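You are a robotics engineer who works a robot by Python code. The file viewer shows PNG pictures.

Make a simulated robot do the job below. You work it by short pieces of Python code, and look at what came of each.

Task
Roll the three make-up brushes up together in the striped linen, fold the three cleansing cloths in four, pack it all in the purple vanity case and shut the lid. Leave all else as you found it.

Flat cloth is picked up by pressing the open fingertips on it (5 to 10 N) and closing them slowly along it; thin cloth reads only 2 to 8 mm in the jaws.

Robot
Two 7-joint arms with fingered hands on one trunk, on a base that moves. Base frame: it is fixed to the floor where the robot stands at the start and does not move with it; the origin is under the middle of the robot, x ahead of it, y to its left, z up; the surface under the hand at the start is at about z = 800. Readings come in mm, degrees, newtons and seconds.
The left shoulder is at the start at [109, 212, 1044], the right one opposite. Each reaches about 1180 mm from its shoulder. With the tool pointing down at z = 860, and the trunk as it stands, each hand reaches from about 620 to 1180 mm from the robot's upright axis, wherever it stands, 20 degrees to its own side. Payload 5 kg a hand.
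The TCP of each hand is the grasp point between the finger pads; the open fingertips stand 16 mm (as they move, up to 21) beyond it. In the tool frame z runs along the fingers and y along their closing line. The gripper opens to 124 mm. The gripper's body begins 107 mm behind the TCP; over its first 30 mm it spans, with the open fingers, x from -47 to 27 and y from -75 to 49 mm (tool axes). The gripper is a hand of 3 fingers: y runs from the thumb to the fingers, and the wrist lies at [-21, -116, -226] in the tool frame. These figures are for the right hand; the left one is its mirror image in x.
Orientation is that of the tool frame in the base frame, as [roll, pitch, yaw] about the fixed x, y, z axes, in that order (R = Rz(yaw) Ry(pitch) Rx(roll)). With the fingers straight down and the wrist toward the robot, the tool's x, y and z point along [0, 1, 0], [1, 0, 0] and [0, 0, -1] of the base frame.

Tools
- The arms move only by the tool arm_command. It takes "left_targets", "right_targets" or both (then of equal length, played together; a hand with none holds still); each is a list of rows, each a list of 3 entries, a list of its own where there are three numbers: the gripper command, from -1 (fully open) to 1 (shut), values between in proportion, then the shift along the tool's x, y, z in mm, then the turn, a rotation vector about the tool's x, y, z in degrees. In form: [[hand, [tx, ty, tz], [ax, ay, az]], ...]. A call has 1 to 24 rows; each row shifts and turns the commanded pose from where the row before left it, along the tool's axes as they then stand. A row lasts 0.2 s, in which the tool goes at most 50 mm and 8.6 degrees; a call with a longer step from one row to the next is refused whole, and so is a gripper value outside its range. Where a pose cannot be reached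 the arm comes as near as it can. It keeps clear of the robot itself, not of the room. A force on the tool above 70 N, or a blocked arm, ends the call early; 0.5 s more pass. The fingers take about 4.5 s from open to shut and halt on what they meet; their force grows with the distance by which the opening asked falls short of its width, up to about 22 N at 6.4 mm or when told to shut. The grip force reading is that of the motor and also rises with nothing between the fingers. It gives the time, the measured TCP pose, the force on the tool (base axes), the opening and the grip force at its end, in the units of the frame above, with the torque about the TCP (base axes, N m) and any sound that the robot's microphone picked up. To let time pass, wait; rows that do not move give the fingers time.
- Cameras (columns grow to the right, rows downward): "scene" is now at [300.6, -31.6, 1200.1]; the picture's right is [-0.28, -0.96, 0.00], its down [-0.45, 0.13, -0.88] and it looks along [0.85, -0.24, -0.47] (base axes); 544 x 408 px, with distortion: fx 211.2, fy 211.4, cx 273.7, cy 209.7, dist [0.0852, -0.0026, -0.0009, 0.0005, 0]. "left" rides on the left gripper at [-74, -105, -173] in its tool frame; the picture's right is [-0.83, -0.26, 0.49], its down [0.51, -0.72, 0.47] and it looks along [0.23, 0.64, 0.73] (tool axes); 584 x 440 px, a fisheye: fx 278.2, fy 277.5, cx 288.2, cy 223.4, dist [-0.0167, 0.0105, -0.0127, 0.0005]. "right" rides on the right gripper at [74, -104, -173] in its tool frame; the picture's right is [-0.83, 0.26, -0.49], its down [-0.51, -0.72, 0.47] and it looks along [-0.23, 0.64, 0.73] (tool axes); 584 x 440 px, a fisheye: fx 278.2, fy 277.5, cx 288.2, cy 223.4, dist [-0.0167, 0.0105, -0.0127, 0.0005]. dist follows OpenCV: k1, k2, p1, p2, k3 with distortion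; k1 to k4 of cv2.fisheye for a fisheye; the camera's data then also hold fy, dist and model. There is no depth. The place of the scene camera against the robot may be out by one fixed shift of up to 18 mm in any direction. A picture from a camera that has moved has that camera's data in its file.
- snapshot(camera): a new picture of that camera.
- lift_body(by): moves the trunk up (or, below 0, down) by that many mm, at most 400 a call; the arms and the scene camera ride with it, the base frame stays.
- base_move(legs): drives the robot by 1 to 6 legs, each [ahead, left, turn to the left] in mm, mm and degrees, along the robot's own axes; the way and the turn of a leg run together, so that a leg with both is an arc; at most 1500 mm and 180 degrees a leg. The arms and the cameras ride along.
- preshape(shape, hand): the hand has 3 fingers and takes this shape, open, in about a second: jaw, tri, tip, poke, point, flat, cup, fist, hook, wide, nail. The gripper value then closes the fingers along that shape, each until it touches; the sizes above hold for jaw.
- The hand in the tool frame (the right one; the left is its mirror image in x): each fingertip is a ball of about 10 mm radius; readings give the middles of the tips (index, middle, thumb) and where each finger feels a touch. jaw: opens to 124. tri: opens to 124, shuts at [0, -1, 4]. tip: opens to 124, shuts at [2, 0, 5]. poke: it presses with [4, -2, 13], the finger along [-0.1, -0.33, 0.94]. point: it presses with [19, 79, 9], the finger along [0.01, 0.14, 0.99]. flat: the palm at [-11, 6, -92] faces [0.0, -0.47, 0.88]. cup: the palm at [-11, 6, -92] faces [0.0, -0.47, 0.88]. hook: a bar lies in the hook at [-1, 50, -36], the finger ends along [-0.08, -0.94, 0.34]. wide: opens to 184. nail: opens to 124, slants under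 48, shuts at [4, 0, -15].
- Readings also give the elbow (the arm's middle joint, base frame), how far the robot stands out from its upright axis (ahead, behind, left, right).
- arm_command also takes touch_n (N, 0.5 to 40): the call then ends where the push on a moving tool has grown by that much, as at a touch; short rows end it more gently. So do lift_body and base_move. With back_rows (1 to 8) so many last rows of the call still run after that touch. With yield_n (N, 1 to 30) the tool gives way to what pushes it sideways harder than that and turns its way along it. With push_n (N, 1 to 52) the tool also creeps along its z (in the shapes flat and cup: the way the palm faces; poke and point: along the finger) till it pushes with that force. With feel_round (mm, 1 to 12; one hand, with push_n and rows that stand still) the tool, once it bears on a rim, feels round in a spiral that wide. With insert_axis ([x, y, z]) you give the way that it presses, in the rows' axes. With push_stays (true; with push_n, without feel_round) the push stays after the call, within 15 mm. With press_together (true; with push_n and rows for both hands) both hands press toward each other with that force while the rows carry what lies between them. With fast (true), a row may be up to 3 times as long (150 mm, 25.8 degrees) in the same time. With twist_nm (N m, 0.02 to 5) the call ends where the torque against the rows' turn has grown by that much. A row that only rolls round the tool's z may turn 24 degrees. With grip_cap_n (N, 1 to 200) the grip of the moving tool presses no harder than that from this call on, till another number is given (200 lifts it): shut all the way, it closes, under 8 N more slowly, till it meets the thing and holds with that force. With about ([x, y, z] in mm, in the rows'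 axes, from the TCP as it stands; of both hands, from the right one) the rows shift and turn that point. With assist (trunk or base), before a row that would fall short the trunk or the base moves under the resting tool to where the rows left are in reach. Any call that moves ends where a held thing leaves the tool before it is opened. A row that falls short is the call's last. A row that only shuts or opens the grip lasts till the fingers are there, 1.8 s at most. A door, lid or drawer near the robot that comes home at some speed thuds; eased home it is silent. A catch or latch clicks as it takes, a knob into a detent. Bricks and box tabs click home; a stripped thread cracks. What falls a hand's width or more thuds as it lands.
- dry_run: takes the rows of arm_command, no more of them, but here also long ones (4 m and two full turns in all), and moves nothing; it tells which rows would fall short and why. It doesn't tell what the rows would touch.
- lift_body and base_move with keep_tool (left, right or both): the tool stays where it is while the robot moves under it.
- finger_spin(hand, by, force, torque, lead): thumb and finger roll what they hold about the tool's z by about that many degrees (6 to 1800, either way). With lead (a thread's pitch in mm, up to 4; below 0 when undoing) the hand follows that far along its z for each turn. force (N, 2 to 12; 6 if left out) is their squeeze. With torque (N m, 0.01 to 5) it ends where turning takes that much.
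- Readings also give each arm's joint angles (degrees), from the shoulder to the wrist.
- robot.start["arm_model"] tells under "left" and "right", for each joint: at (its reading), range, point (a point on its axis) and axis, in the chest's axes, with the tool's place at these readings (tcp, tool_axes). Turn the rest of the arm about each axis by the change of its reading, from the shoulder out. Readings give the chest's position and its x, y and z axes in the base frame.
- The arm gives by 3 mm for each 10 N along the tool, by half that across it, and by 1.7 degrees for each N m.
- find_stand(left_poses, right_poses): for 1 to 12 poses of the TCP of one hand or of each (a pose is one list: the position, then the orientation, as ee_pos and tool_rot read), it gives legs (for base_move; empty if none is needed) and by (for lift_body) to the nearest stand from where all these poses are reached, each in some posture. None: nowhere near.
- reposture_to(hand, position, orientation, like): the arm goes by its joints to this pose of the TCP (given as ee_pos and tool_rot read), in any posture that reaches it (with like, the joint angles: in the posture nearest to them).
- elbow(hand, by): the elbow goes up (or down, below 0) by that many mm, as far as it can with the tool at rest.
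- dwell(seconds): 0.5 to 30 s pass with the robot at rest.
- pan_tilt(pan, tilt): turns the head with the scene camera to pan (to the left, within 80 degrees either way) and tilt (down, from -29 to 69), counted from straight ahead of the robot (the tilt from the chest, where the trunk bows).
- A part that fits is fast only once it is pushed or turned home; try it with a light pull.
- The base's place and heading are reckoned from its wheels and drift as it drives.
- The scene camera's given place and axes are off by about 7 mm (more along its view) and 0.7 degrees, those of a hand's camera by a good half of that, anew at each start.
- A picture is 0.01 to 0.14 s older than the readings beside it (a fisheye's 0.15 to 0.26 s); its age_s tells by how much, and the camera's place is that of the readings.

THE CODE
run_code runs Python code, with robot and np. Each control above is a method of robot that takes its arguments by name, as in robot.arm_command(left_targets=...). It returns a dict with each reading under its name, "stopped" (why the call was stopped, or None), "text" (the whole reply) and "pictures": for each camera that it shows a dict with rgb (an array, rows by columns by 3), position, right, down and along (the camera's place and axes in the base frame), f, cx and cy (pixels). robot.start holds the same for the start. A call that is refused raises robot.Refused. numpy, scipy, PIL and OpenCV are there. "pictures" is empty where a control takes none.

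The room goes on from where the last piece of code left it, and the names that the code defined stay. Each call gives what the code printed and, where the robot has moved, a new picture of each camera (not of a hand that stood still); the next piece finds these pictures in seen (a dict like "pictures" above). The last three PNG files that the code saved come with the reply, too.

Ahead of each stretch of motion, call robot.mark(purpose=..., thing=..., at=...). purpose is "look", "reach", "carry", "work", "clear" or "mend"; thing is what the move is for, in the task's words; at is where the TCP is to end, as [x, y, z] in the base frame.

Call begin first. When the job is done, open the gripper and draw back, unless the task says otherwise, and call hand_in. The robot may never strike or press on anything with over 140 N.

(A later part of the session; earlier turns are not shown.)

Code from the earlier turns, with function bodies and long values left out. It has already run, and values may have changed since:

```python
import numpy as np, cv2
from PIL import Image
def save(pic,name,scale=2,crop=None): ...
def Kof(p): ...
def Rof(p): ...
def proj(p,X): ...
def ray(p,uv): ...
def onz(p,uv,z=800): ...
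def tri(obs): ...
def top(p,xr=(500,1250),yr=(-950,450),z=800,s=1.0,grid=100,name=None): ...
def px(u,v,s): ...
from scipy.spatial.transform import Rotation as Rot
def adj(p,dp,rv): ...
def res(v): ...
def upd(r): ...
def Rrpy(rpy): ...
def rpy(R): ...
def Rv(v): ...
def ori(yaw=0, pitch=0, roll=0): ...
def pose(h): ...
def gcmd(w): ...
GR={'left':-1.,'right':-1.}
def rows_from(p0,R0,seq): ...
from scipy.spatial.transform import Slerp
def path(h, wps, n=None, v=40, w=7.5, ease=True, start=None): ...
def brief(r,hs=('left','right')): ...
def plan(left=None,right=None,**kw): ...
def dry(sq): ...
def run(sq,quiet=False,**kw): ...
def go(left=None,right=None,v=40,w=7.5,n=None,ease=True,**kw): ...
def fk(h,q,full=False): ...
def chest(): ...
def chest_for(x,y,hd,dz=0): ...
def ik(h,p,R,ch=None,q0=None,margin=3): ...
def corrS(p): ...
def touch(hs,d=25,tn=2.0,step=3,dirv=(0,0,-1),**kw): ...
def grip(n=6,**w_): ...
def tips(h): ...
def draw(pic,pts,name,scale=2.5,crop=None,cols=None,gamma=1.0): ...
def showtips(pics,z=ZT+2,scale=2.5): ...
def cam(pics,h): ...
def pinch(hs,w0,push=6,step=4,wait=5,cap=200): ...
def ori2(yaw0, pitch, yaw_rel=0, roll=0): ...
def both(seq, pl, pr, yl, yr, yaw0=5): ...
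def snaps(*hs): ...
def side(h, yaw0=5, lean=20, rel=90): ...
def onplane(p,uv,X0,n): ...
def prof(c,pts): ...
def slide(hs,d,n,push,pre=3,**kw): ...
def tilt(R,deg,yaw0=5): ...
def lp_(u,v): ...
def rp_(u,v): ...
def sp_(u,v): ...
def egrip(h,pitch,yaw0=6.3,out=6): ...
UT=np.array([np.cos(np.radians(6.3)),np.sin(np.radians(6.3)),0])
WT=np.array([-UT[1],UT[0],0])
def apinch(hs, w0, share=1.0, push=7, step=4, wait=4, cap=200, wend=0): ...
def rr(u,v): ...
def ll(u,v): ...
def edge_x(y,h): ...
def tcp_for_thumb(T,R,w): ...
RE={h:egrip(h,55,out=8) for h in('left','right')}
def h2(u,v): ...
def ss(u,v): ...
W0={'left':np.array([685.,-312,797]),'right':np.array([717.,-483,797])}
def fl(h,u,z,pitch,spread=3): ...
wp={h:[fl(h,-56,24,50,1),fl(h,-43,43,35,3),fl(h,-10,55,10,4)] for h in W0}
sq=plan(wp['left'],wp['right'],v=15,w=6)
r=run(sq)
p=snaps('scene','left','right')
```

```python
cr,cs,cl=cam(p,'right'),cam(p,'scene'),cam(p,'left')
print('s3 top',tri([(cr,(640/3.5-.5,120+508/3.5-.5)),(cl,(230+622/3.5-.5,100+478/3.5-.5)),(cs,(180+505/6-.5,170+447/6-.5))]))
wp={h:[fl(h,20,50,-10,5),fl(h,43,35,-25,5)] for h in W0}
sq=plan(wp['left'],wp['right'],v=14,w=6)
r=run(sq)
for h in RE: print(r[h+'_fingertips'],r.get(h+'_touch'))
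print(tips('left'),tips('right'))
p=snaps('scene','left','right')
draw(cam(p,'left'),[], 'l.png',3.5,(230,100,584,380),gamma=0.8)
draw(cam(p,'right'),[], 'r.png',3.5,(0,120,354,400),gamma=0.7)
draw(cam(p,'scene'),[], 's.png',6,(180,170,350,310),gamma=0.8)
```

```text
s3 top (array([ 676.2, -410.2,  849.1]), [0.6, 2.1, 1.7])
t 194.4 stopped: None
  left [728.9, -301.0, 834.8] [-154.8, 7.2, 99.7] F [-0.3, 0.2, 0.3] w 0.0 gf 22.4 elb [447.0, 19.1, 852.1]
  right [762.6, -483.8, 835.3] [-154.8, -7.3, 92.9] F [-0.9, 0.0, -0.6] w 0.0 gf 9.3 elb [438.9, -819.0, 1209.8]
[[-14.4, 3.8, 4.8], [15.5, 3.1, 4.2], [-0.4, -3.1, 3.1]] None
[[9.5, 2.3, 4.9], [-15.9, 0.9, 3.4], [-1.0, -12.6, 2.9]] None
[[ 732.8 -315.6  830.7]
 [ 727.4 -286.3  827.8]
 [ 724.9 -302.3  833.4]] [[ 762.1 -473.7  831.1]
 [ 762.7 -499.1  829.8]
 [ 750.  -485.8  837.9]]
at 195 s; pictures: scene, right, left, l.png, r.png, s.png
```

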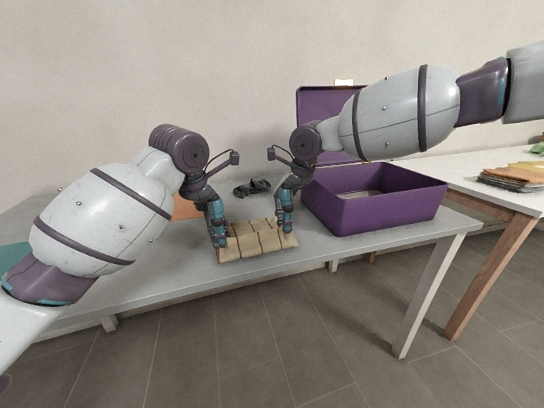

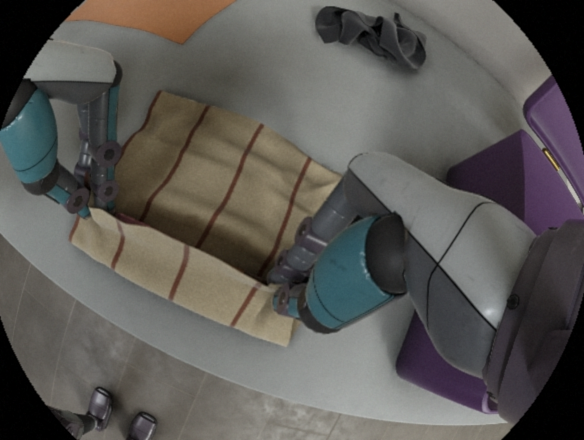

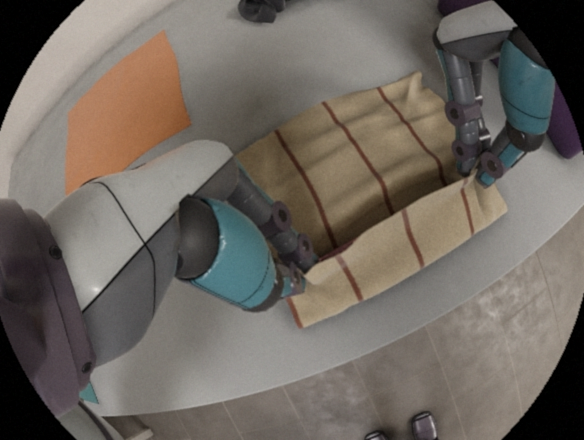

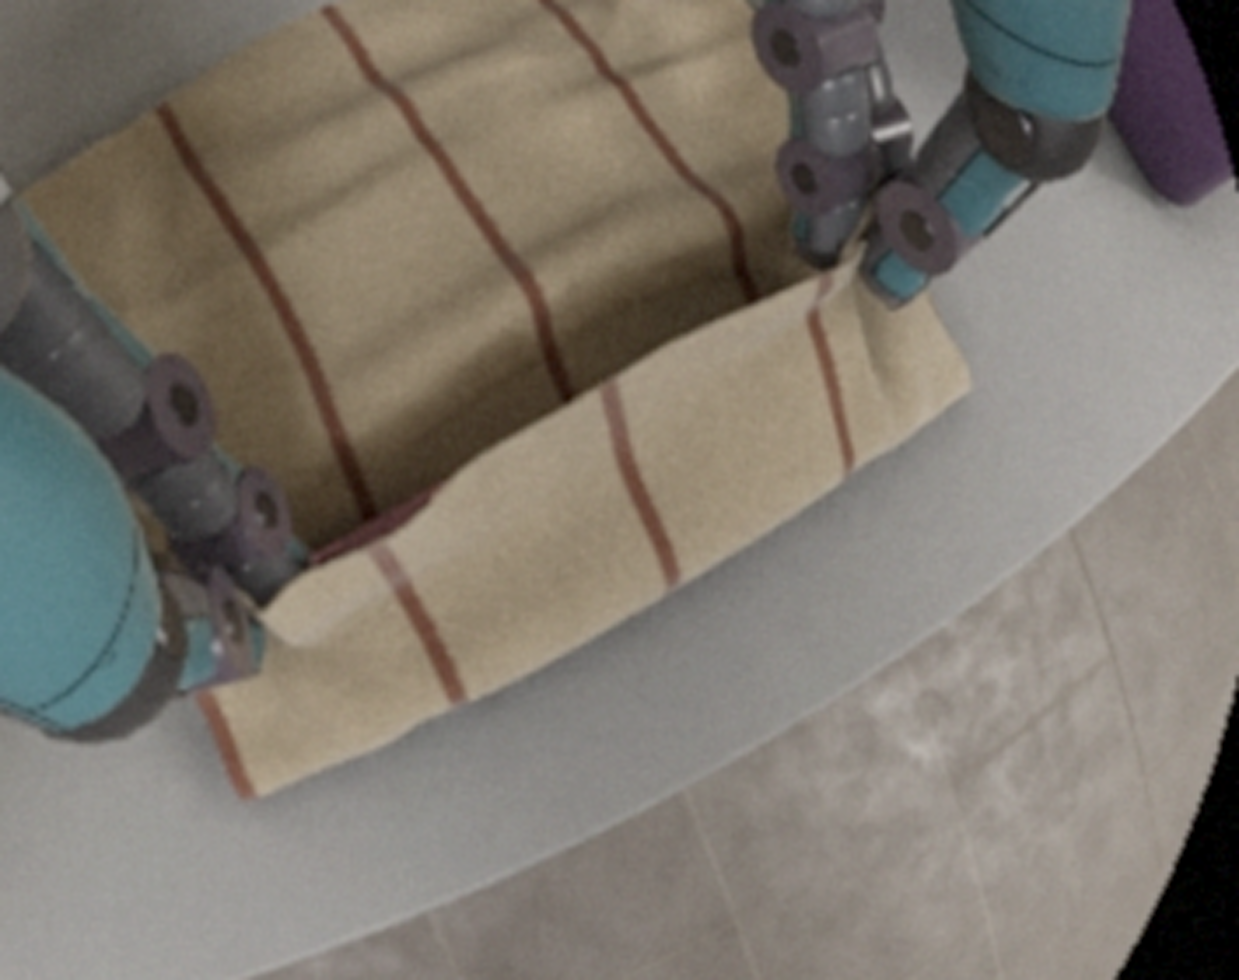

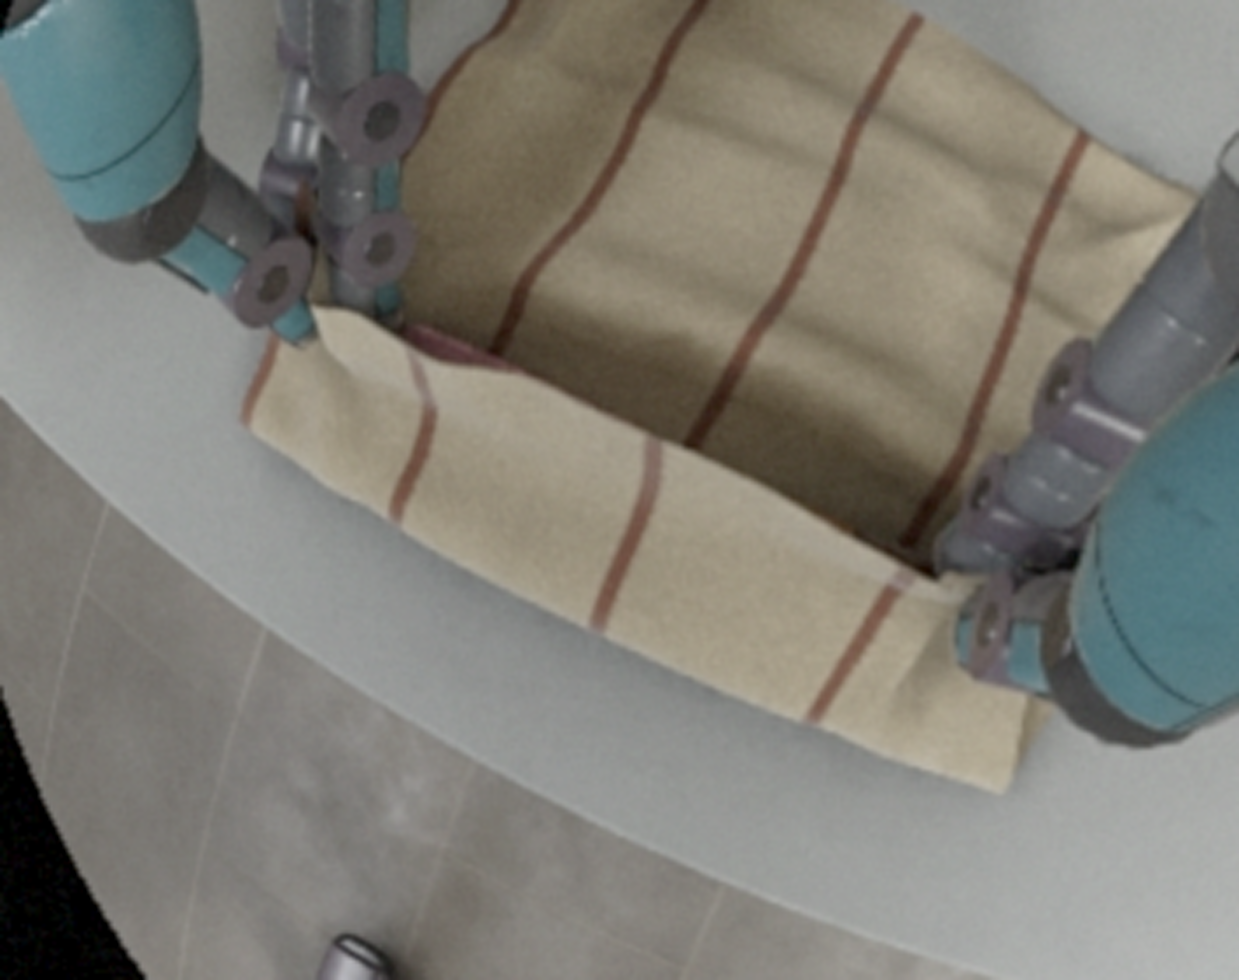

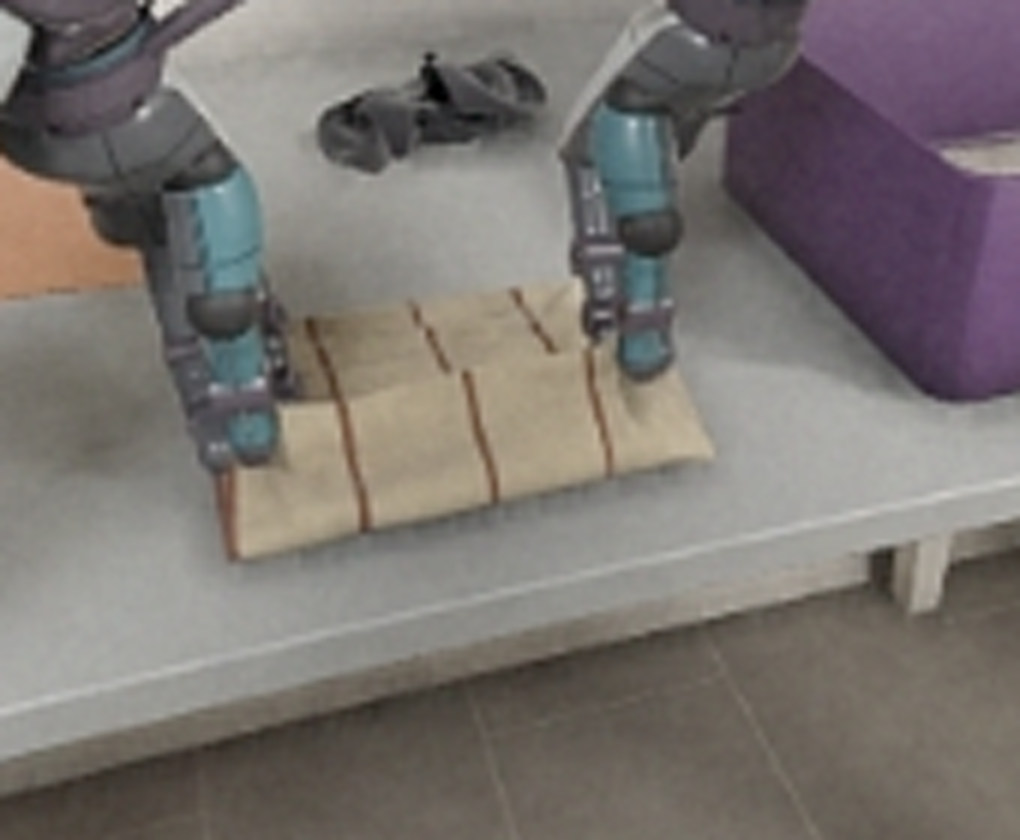

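```python
cr,cs,cl=cam(p,'right'),cam(p,'scene'),cam(p,'left')
def rr(u,v): return (u/3.5-.5,120+v/3.5-.5)
def ll(u,v): return (230+u/3.5-.5,100+v/3.5-.5)
def ss(u,v): return (180+u/6-.5,170+v/6-.5)
P={'s2 edge':[(cr,rr(410,347)),(cl,ll(377,545)),(cs,ss(340,401))],
's3 edge':[(cr,rr(655,438)),(cl,ll(608,383)),(cs,ss(466,371))],
's4 edge':[(cr,rr(912,570)),(cl,ll(828,275)),(cs,ss(588,350))],
's2 fold':[(cr,rr(396,522)),(cl,ll(460,702)),(cs,ss(364,530))],
's3 fold':[(cr,rr(597,630)),(cl,ll(675,584)),(cs,ss(495,502))],
's4 fold':[(cr,rr(812,720)),(cl,ll(851,470)),(cs,ss(610,477))],
's3 far':[(cr,rr(917,15)),(cl,ll(327,8)),(cs,ss(414,303))]}
for k,o in P.items(): print(k,tri(o),'| LR',tri(o[:2])[0])
print('pink',onz(cr,rr(415,330),812),onz(cl,ll(430,495),812))
a=top(cl,(640,940),(-560,-240),800,2.5,50);b=top(cr,(640,940),(-560,-240),800,2.5,50)
Image.fromarray(np.hstack([a,b])).save('t.png')
```

```text
s2 edge (array([ 731.4, -344.8,  845.5]), [1.3, 1.3, 0.5]) | LR [ 731.5 -346.   850.1]
s3 edge (array([ 746. , -402.5,  844.3]), [1.6, 0.8, 1.0]) | LR [ 745.7 -401.9  849.4]
s4 edge (array([ 750.8, -461.8,  845. ]), [1.7, 0.8, 1.0]) | LR [ 750.4 -459.6  850.2]
s2 fold (array([ 690.9, -349.9,  805.4]), [2.5, 2.1, 1.1]) | LR [ 693.  -351.8  817.5]
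s3 fold (array([ 698.9, -409. ,  804.8]), [2.6, 2.8, 1.2]) | LR [ 700.9 -408.1  818.7]
s4 fold (array([ 707.6, -465.1,  803.8]), [2.3, 3.6, 1.7]) | LR [ 709.4 -461.1  819.4]
s3 far (array([ 887.4, -386.9,  798.7]), [1.8, 1.0, 2.3]) | LR [ 884.5 -386.   804. ]
pink [[ 734.4 -326.7  812. ]] [[ 740.9 -360.9  812. ]]
at 195 s; pictures: t.png
```

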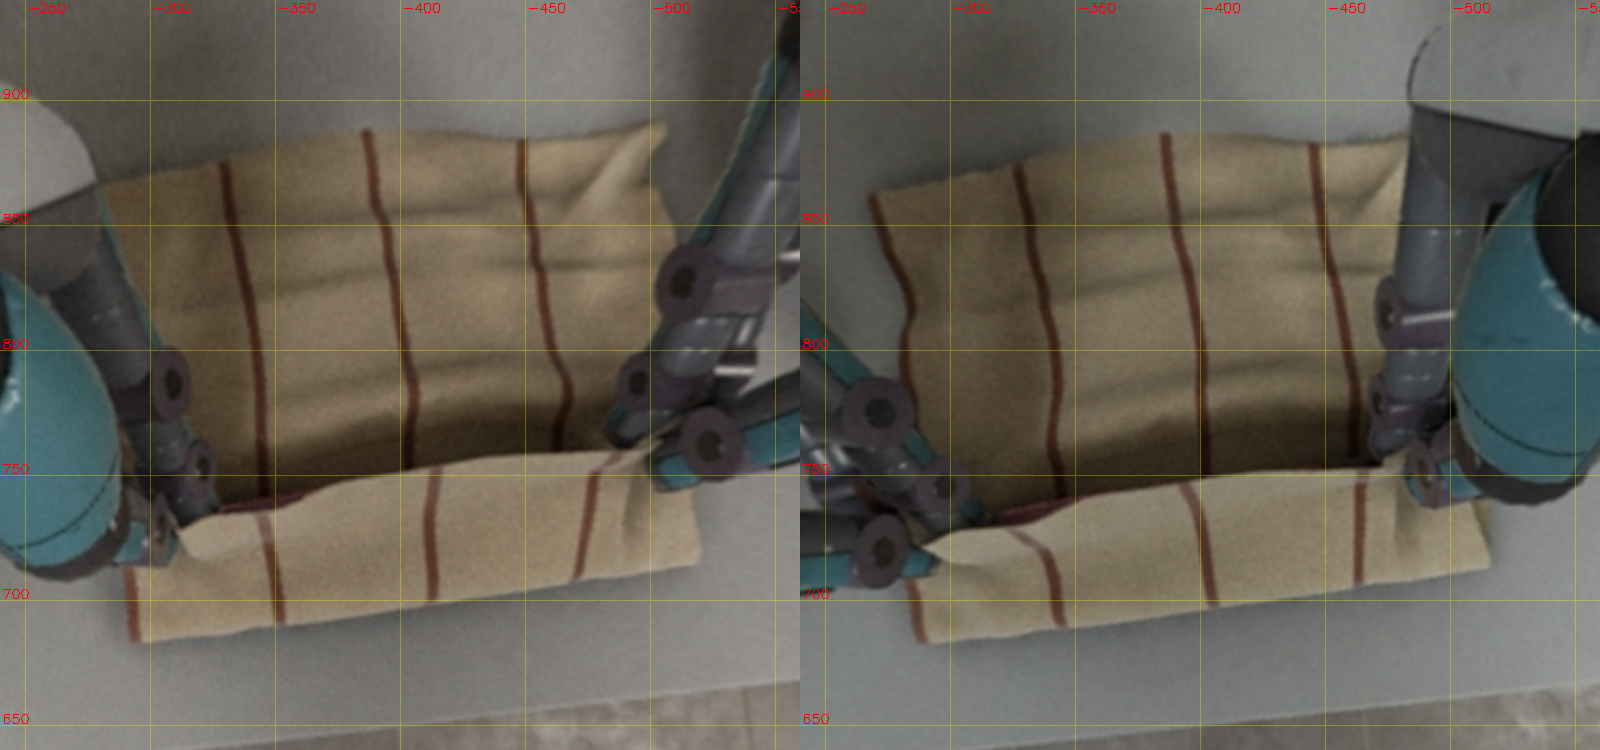

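```python
robot.mark(purpose='clear',thing='striped linen',at=[785,-392,875])
sq={}
for h in W0:
    p_,R_=pose(h); dz=0 if h=='right' else -1
    sq[h]=[(p_+UT*u+[0,0,z+dz],R_,gcmd(w)) for u,z,w in[(2,0,12),(6,-1,20),(10,-2,26),(13,-3,28),(15,-4,28),(22,-4,28),(30,-4,28),(38,-3,28),(44,4,28),(46,20,28),(46,35,28)]]
r=run(sq)
p=snaps('scene','left','right')
draw(cam(p,'left'),[], 'l.png',3.5,(230,140,584,420),gamma=0.8)
draw(cam(p,'right'),[], 'r.png',3.5,(0,140,354,420),gamma=0.7)
draw(cam(p,'scene'),[], 's.png',6,(180,170,350,310),gamma=0.8)
```

```text
t 197.9 stopped: None
  left [774.7, -295.6, 869.1] [-154.8, 7.2, 99.8] F [-0.4, -0.2, -0.1] w 27.9 gf 0.0 elb [469.9, 39.1, 935.0]
  right [806.9, -478.3, 870.5] [-154.8, -7.3, 92.9] F [-0.7, 0.1, -0.1] w 29.1 gf 0.1 elb [455.1, -792.1, 1214.1]
at 198 s; pictures: scene, right, left, l.png, r.png, s.png
```

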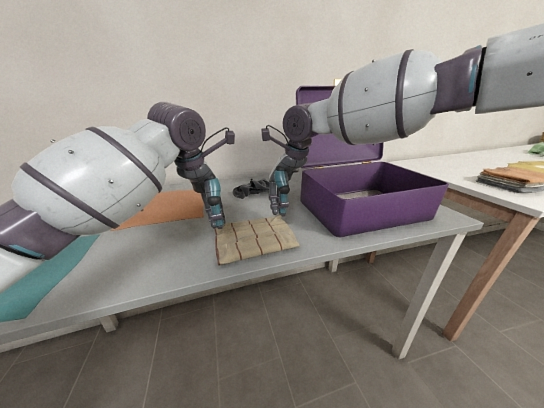

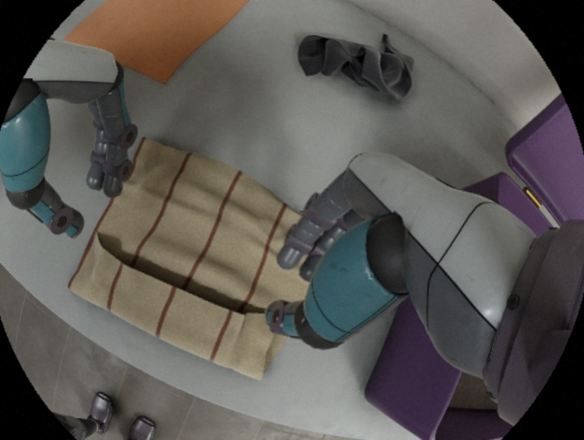

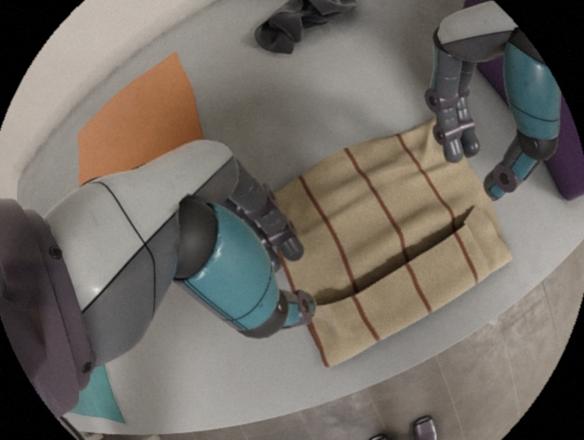

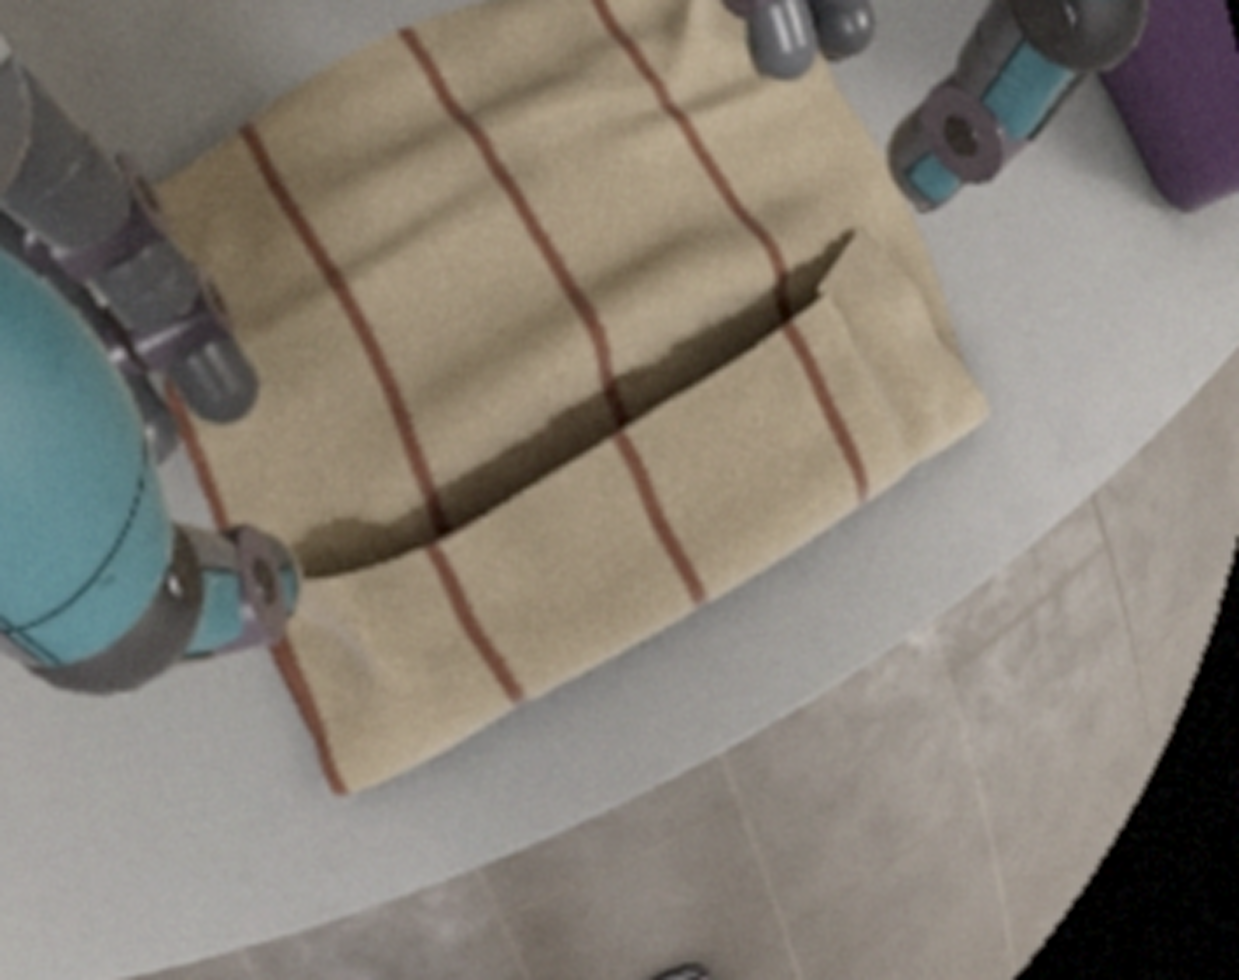

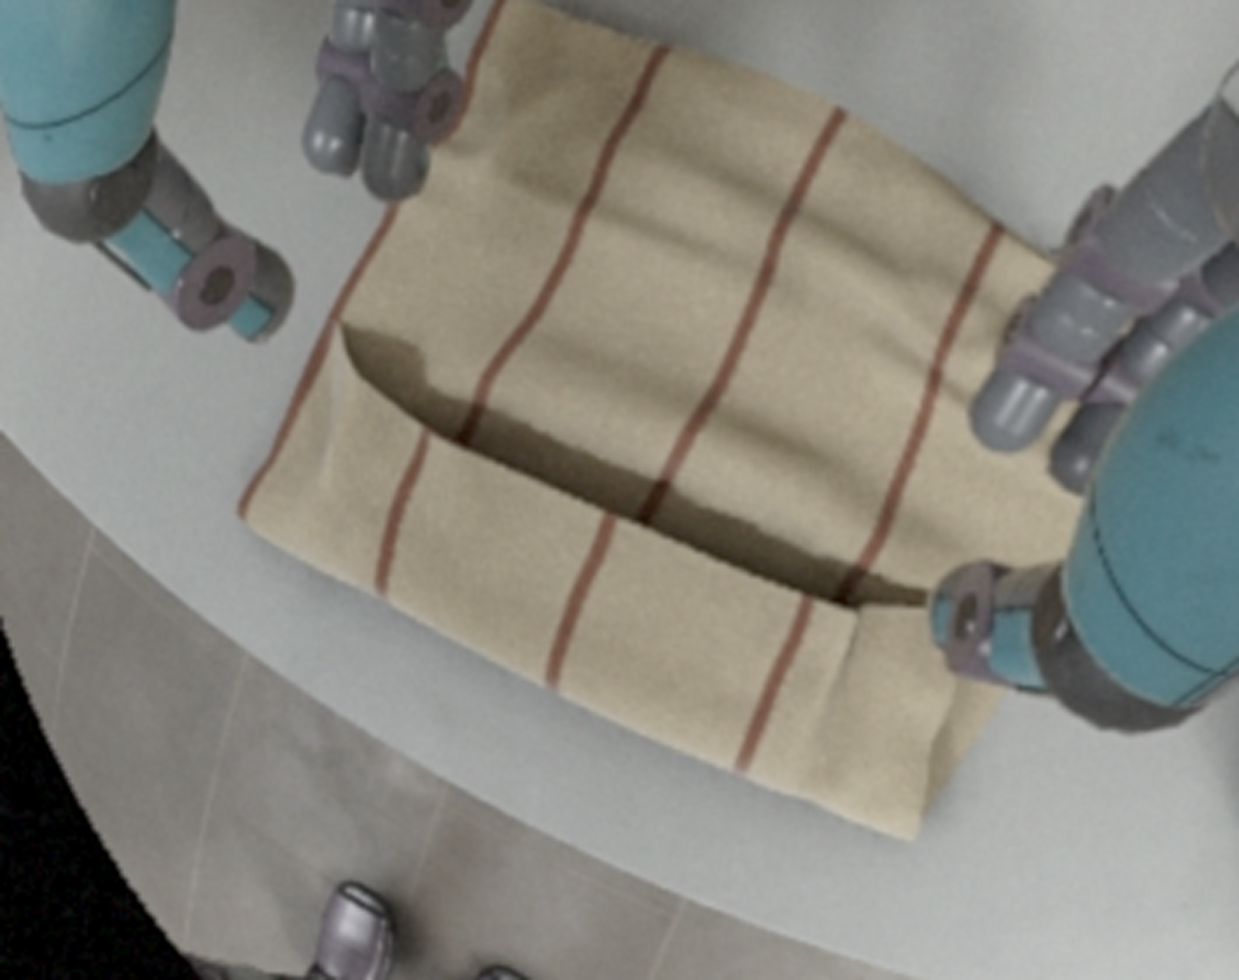

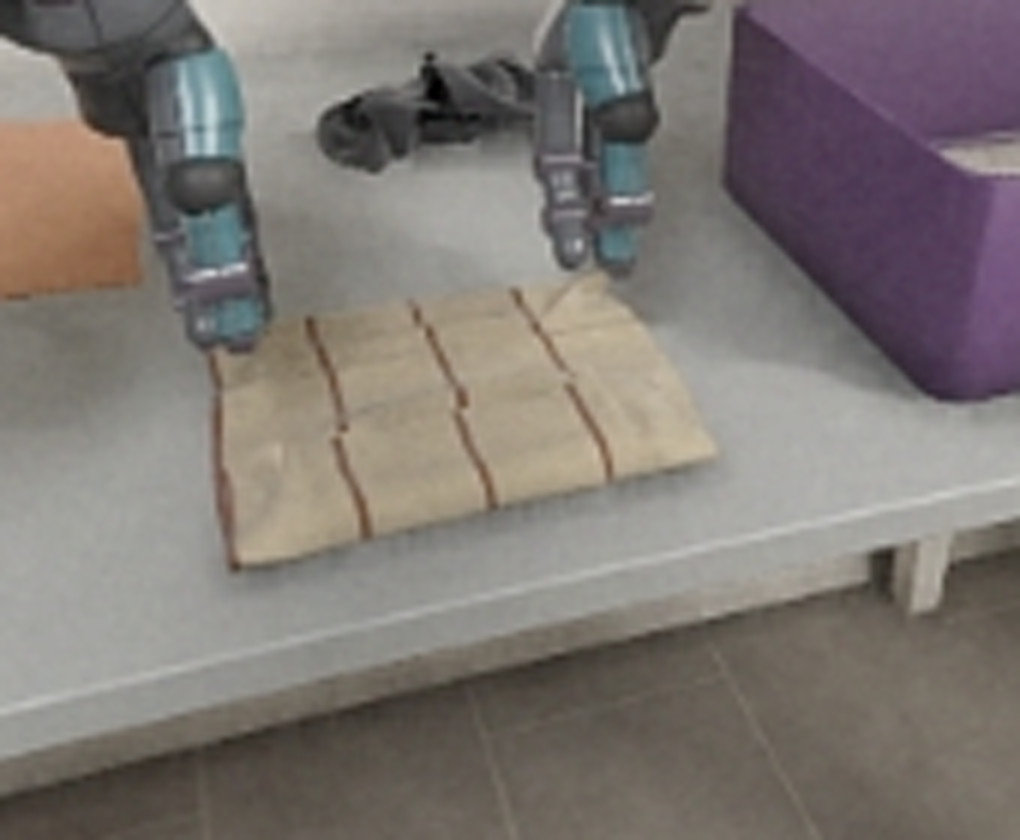

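```python
cr,cs,cl=cam(p,'right'),cam(p,'scene'),cam(p,'left')
def rr(u,v): return (u/3.5-.5,140+v/3.5-.5)
def ll(u,v): return (230+u/3.5-.5,140+v/3.5-.5)
def ss(u,v): return (180+u/6-.5,170+v/6-.5)
P={'s2 edge':[(cr,rr(426,434)),(cl,ll(434,545)),(cs,ss(337,437))],
's3 edge':[(cr,rr(611,514)),(cl,ll(618,432)),(cs,ss(459,411))],
's4 edge':[(cr,rr(809,595)),(cl,ll(787,322)),(cs,ss(569,384))],
's2 fold':[(cr,rr(381,594)),(cl,ll(520,699)),(cs,ss(367,538))],
's3 fold':[(cr,rr(552,687)),(cl,ll(701,601)),(cs,ss(493,507))],
's4 fold':[(cr,rr(741,769)),(cl,ll(865,498)),(cs,ss(610,480))],
's3 far':[(cr,rr(841,110)),(cl,ll(405,30)),(cs,ss(414,303))],
's2 far':[(cr,rr(664,48)),(cl,ll(247,127)),(cs,ss(310,318))]}
for k,o in P.items(): print(k,tri(o),'| LR',tri(o[:2])[0])
a=top(cl,(640,940),(-560,-240),812,2.5,50);b=top(cr,(640,940),(-560,-240),812,2.5,50)
Image.fromarray(np.hstack([a,b])).save('t.png')
```

```text
s2 edge (array([ 740.7, -340.8,  818.9]), [1.5, 1.1, 0.8]) | LR [ 741.8 -341.8  826.1]
s3 edge (array([ 752.1, -397.6,  817.2]), [2.2, 0.9, 2.0]) | LR [ 752.9 -396.3  824.9]
s4 edge (array([ 762.2, -454. ,  818.2]), [2.3, 1.3, 1.7]) | LR [ 762.8 -450.8  827.9]
s2 fold (array([ 688.7, -349.4,  802.8]), [3.9, 2.2, 2.2]) | LR [ 694.6 -350.9  821.1]
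s3 fold (array([ 696.9, -406.6,  803.4]), [3.3, 2.5, 1.5]) | LR [ 701.8 -405.   820.2]
s4 fold (array([ 705.1, -463.9,  803.5]), [2.5, 3.1, 1.1]) | LR [ 709.5 -459.6  820.4]
s3 far (array([ 889.2, -386.8,  797.3]), [2.1, 1.3, 2.3]) | LR [ 886.5 -385.8  804.5]
s2 far (array([ 874.1, -329.2,  803.3]), [1.3, 1.2, 1.0]) | LR [ 872.3 -330.   809. ]
at 198 s; pictures: t.png
```

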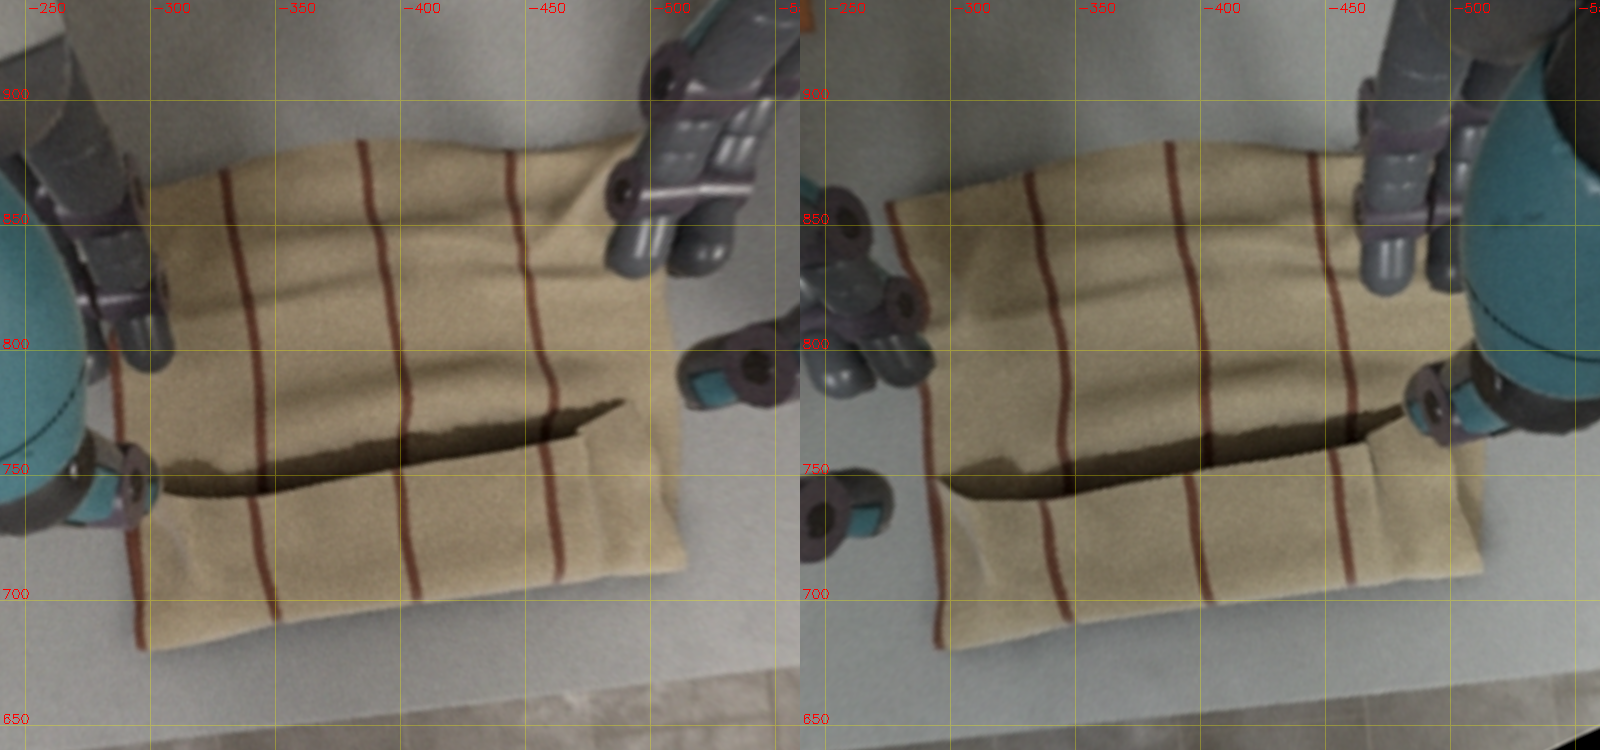

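```python
RF=ori(9,28)
RLs=ori(6.3-95,20)
wp={'left':[([810,-270,895],Slerp([0,1],Rot.from_matrix([pose('left')[1],RLs]))(0.4).as_matrix()),([880,-245,885],RLs)],
    'right':[([760,-460,885],ori(8,0)),([680,-418,860],RF)]}
sq=plan(wp['left'],wp['right'],v=40,w=7.5)
print(len(sq['left']))
for h in wp:
    q=None
    for i,(a,B,g) in enumerate(sq[h]):
        q,e,ea,pts=ik(h,a,B,None,q)
        if i%5==4 or i==len(sq[h])-1: print(h,i,np.round(q),round(e,1),round(ea,1),np.round(pts[3]),np.round(pts[5]))
for x in(660,760,860,940):
    q,e,ea,pts=ik('right',[x,-418+(x-680)*.16,737],RF,None,q); print(x,np.round(q),round(e,1),round(ea,1),np.round(pts[3]),np.round(pts[5]))
d=dry(sq)
```

```text
16
left 4 [109.  23. -50.  84.  69. -89.  26.] 0.0 0.0 [453.  71. 925.] [ 763. -175. 1124.]
left 9 [106.  22. -43.  75.  83. -81. -16.] 0.0 0.0 [449.  66. 904.] [ 809. -106. 1096.]
left 14 [109.  15. -37.  53.  96. -89. -62.] 0.0 0.0 [475.  14. 922.] [ 889.  -61. 1061.]
left 15 [110.  15. -37.  50.  97. -90. -66.] 0.0 0.0 [479.   7. 927.] [ 897.  -59. 1057.]
right 4 [-16. 138.  49. 102.  91. -51.  57.] 0.0 0.0 [ 416. -822. 1249.] [ 705. -511. 1123.]
right 9 [-14. 133.  48. 120.  57. -52.  84.] 0.0 0.0 [ 392. -855. 1242.] [ 593. -493. 1087.]
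right 14 [-22. 131.  51. 135.  23. -66. 106.] 0.0 0.0 [ 404. -871. 1191.] [ 486. -474. 1012.]
right 15 [-23. 131.  51. 136.  20. -68. 108.] 0.0 0.0 [ 407. -870. 1186.] [ 478. -472. 1005.]
660 [-37. 133.  47. 134.   3. -73. 115.] 0.0 0.0 [ 443. -854. 1110.] [ 458. -475.  882.]
760 [-37. 138.  49. 120.   8. -63. 114.] 0.0 0.0 [ 465. -822. 1118.] [ 558. -459.  882.]
860 [-39. 143.  51. 105.  11. -53. 113.] 0.0 0.0 [ 492. -779. 1117.] [ 658. -443.  882.]
940 [-51. 144.  68.  91.  15. -47.  96.] 0.0 0.0 [ 502. -770. 1040.] [ 738. -430.  882.]
every row is in reach
left fingertips at the last pose, as now bent (base frame): [[873.0, -270.0, 888.0], [897.0, -269.0, 888.0], [880.0, -224.0, 874.0]]
right fingertips at the last pose, as now bent (base frame): [[701.0, -407.0, 867.0], [706.0, -430.0, 867.0], [660.0, -422.0, 846.0]]
at 198 s; pictures: scene
```

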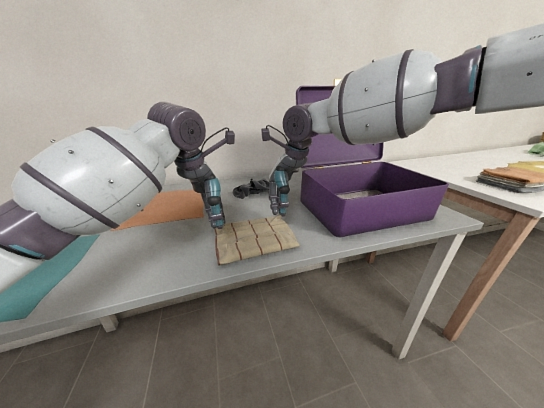

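```python
robot.mark(purpose='reach',thing='striped linen',at=[650,-420,740])
wp['right']=[([750,-460,885],ori(8,0)),([652,-420,858],RF)]
sq=plan(wp['left'],wp['right'],v=40,w=7.5)
r=run(sq)
r=upd(robot.preshape(shape='flat',hand='right')); GR['right']=-1
brief(r,['right']); print(r['right_fingertips'],tips('right'))
p=snaps('scene','left','right')
save(p['left'],'l.png',2);save(p['right'],'r.png',2);save(p['scene'],'s.png',2)
```

```text
t 201.7 stopped: None
  left [879.6, -245.2, 885.4] [159.7, -0.1, 1.4] F [-0.2, 0.2, 0.1] w 27.9 gf 0.1 elb [478.0, 9.1, 926.0]
  right [651.9, -420.8, 858.7] [151.8, 0.2, 98.8] F [0.4, 0.5, -0.2] w 29.1 gf 0.0 elb [403.0, -873.2, 1188.0]
t 202.6 stopped: None
  right [652.3, -420.5, 859.2] [151.8, 0.2, 98.8] F [0.3, 0.2, -0.2] w 119.0 gf 0.2 elb [403.0, -873.2, 1188.0]
[[16.0, 115.6, -27.1], [-15.5, 122.8, -15.7], [58.2, 66.3, -56.4]] [[ 737.8 -390.8  937.7]
 [ 754.3 -420.1  931.1]
 [ 674.8 -357.8  940. ]]
at 203 s; pictures: scene, right, left, l.png, r.png, s.png
```

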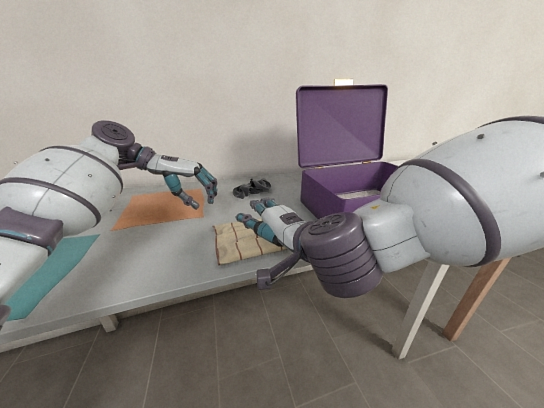

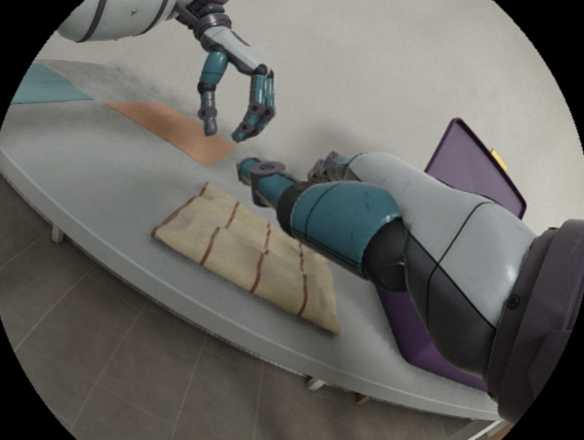

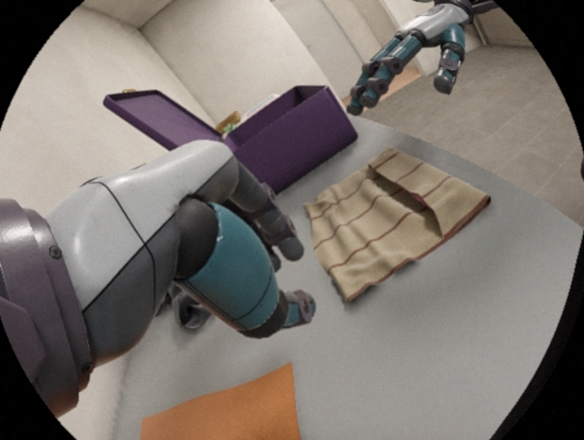

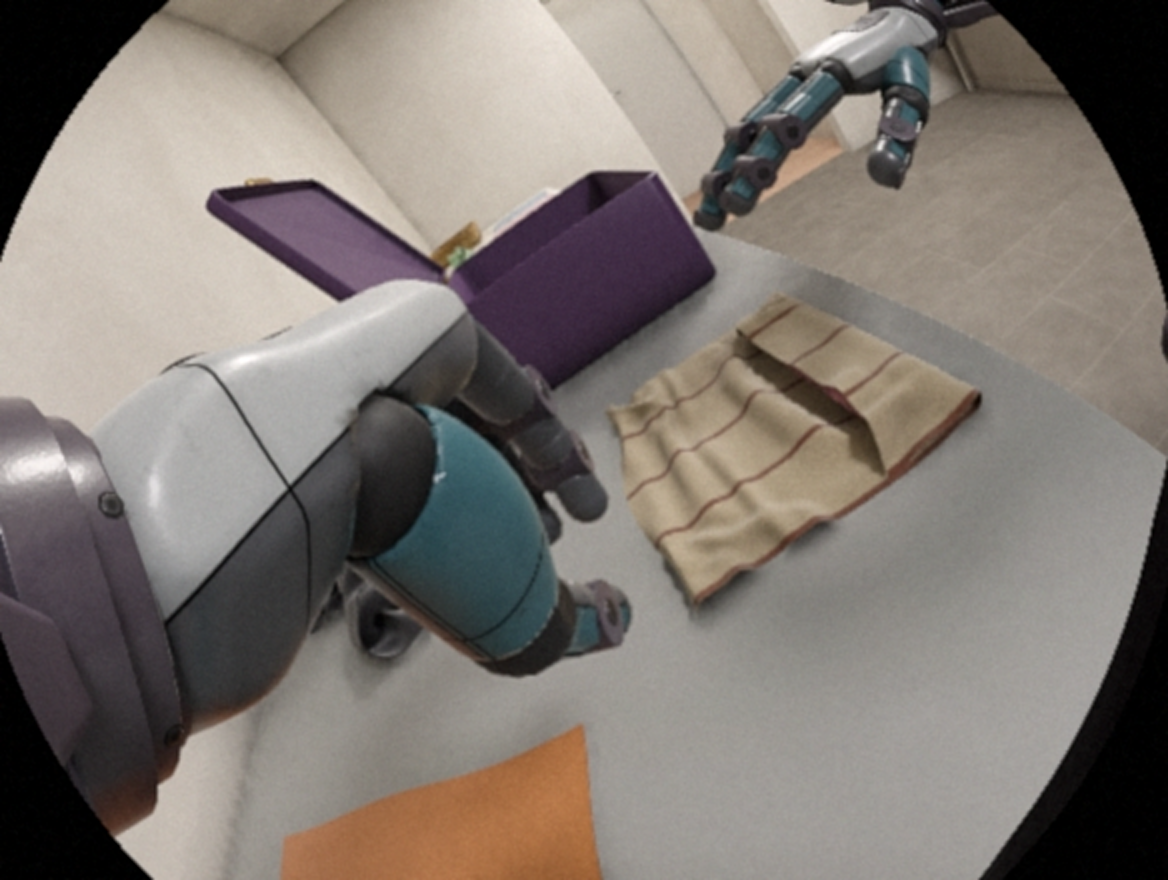

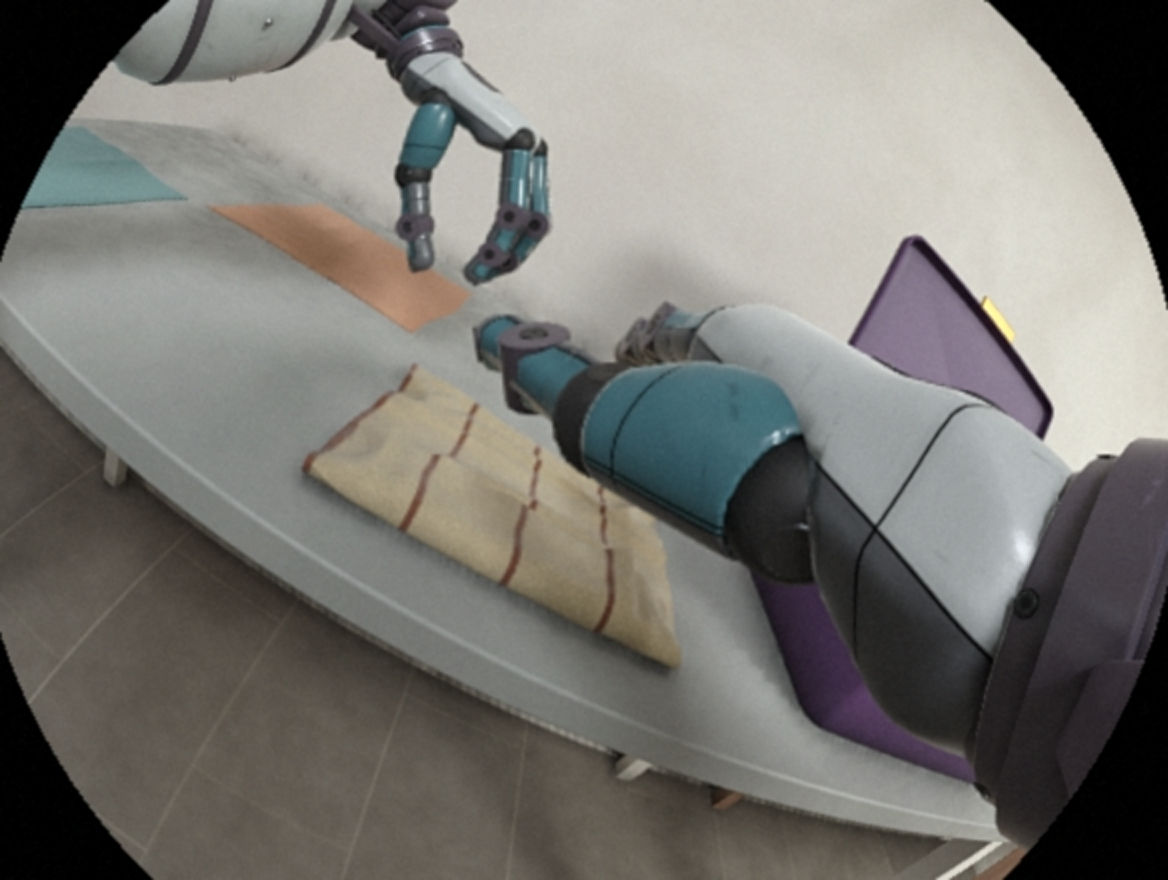

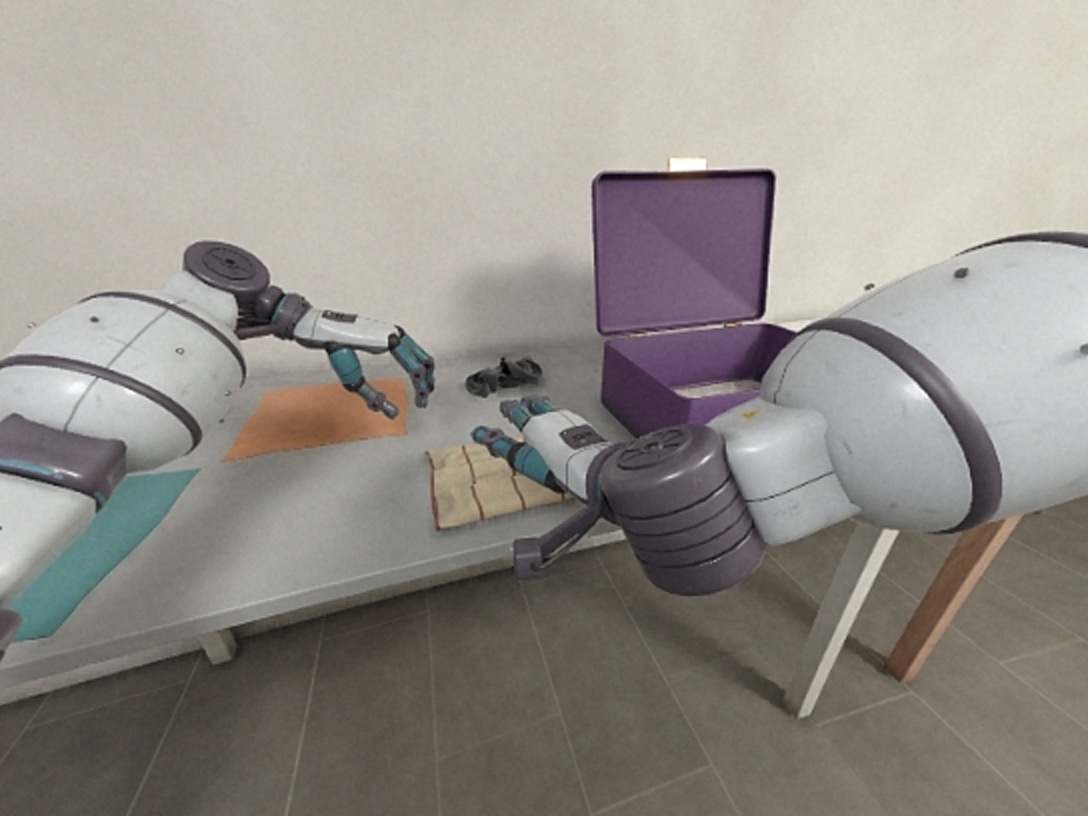

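```python
r=upd(robot.snapshot(camera='left'))
print({k:v for k,v in r.items() if 'finger' in k or 'open' in k})
p=snaps('scene','left','right')
draw(cam(p,'left'),list(tips('right')), 'l.png',6,(330,0,510,130),gamma=0.8)
draw(cam(p,'scene'),list(tips('right')), 's.png',8,(220,180,340,270),gamma=0.8)
draw(cam(p,'left'),[], 'r.png',5,(290,130,510,320),gamma=0.8)
```

```text
{}
at 203 s; pictures: l.png, s.png, r.png
```

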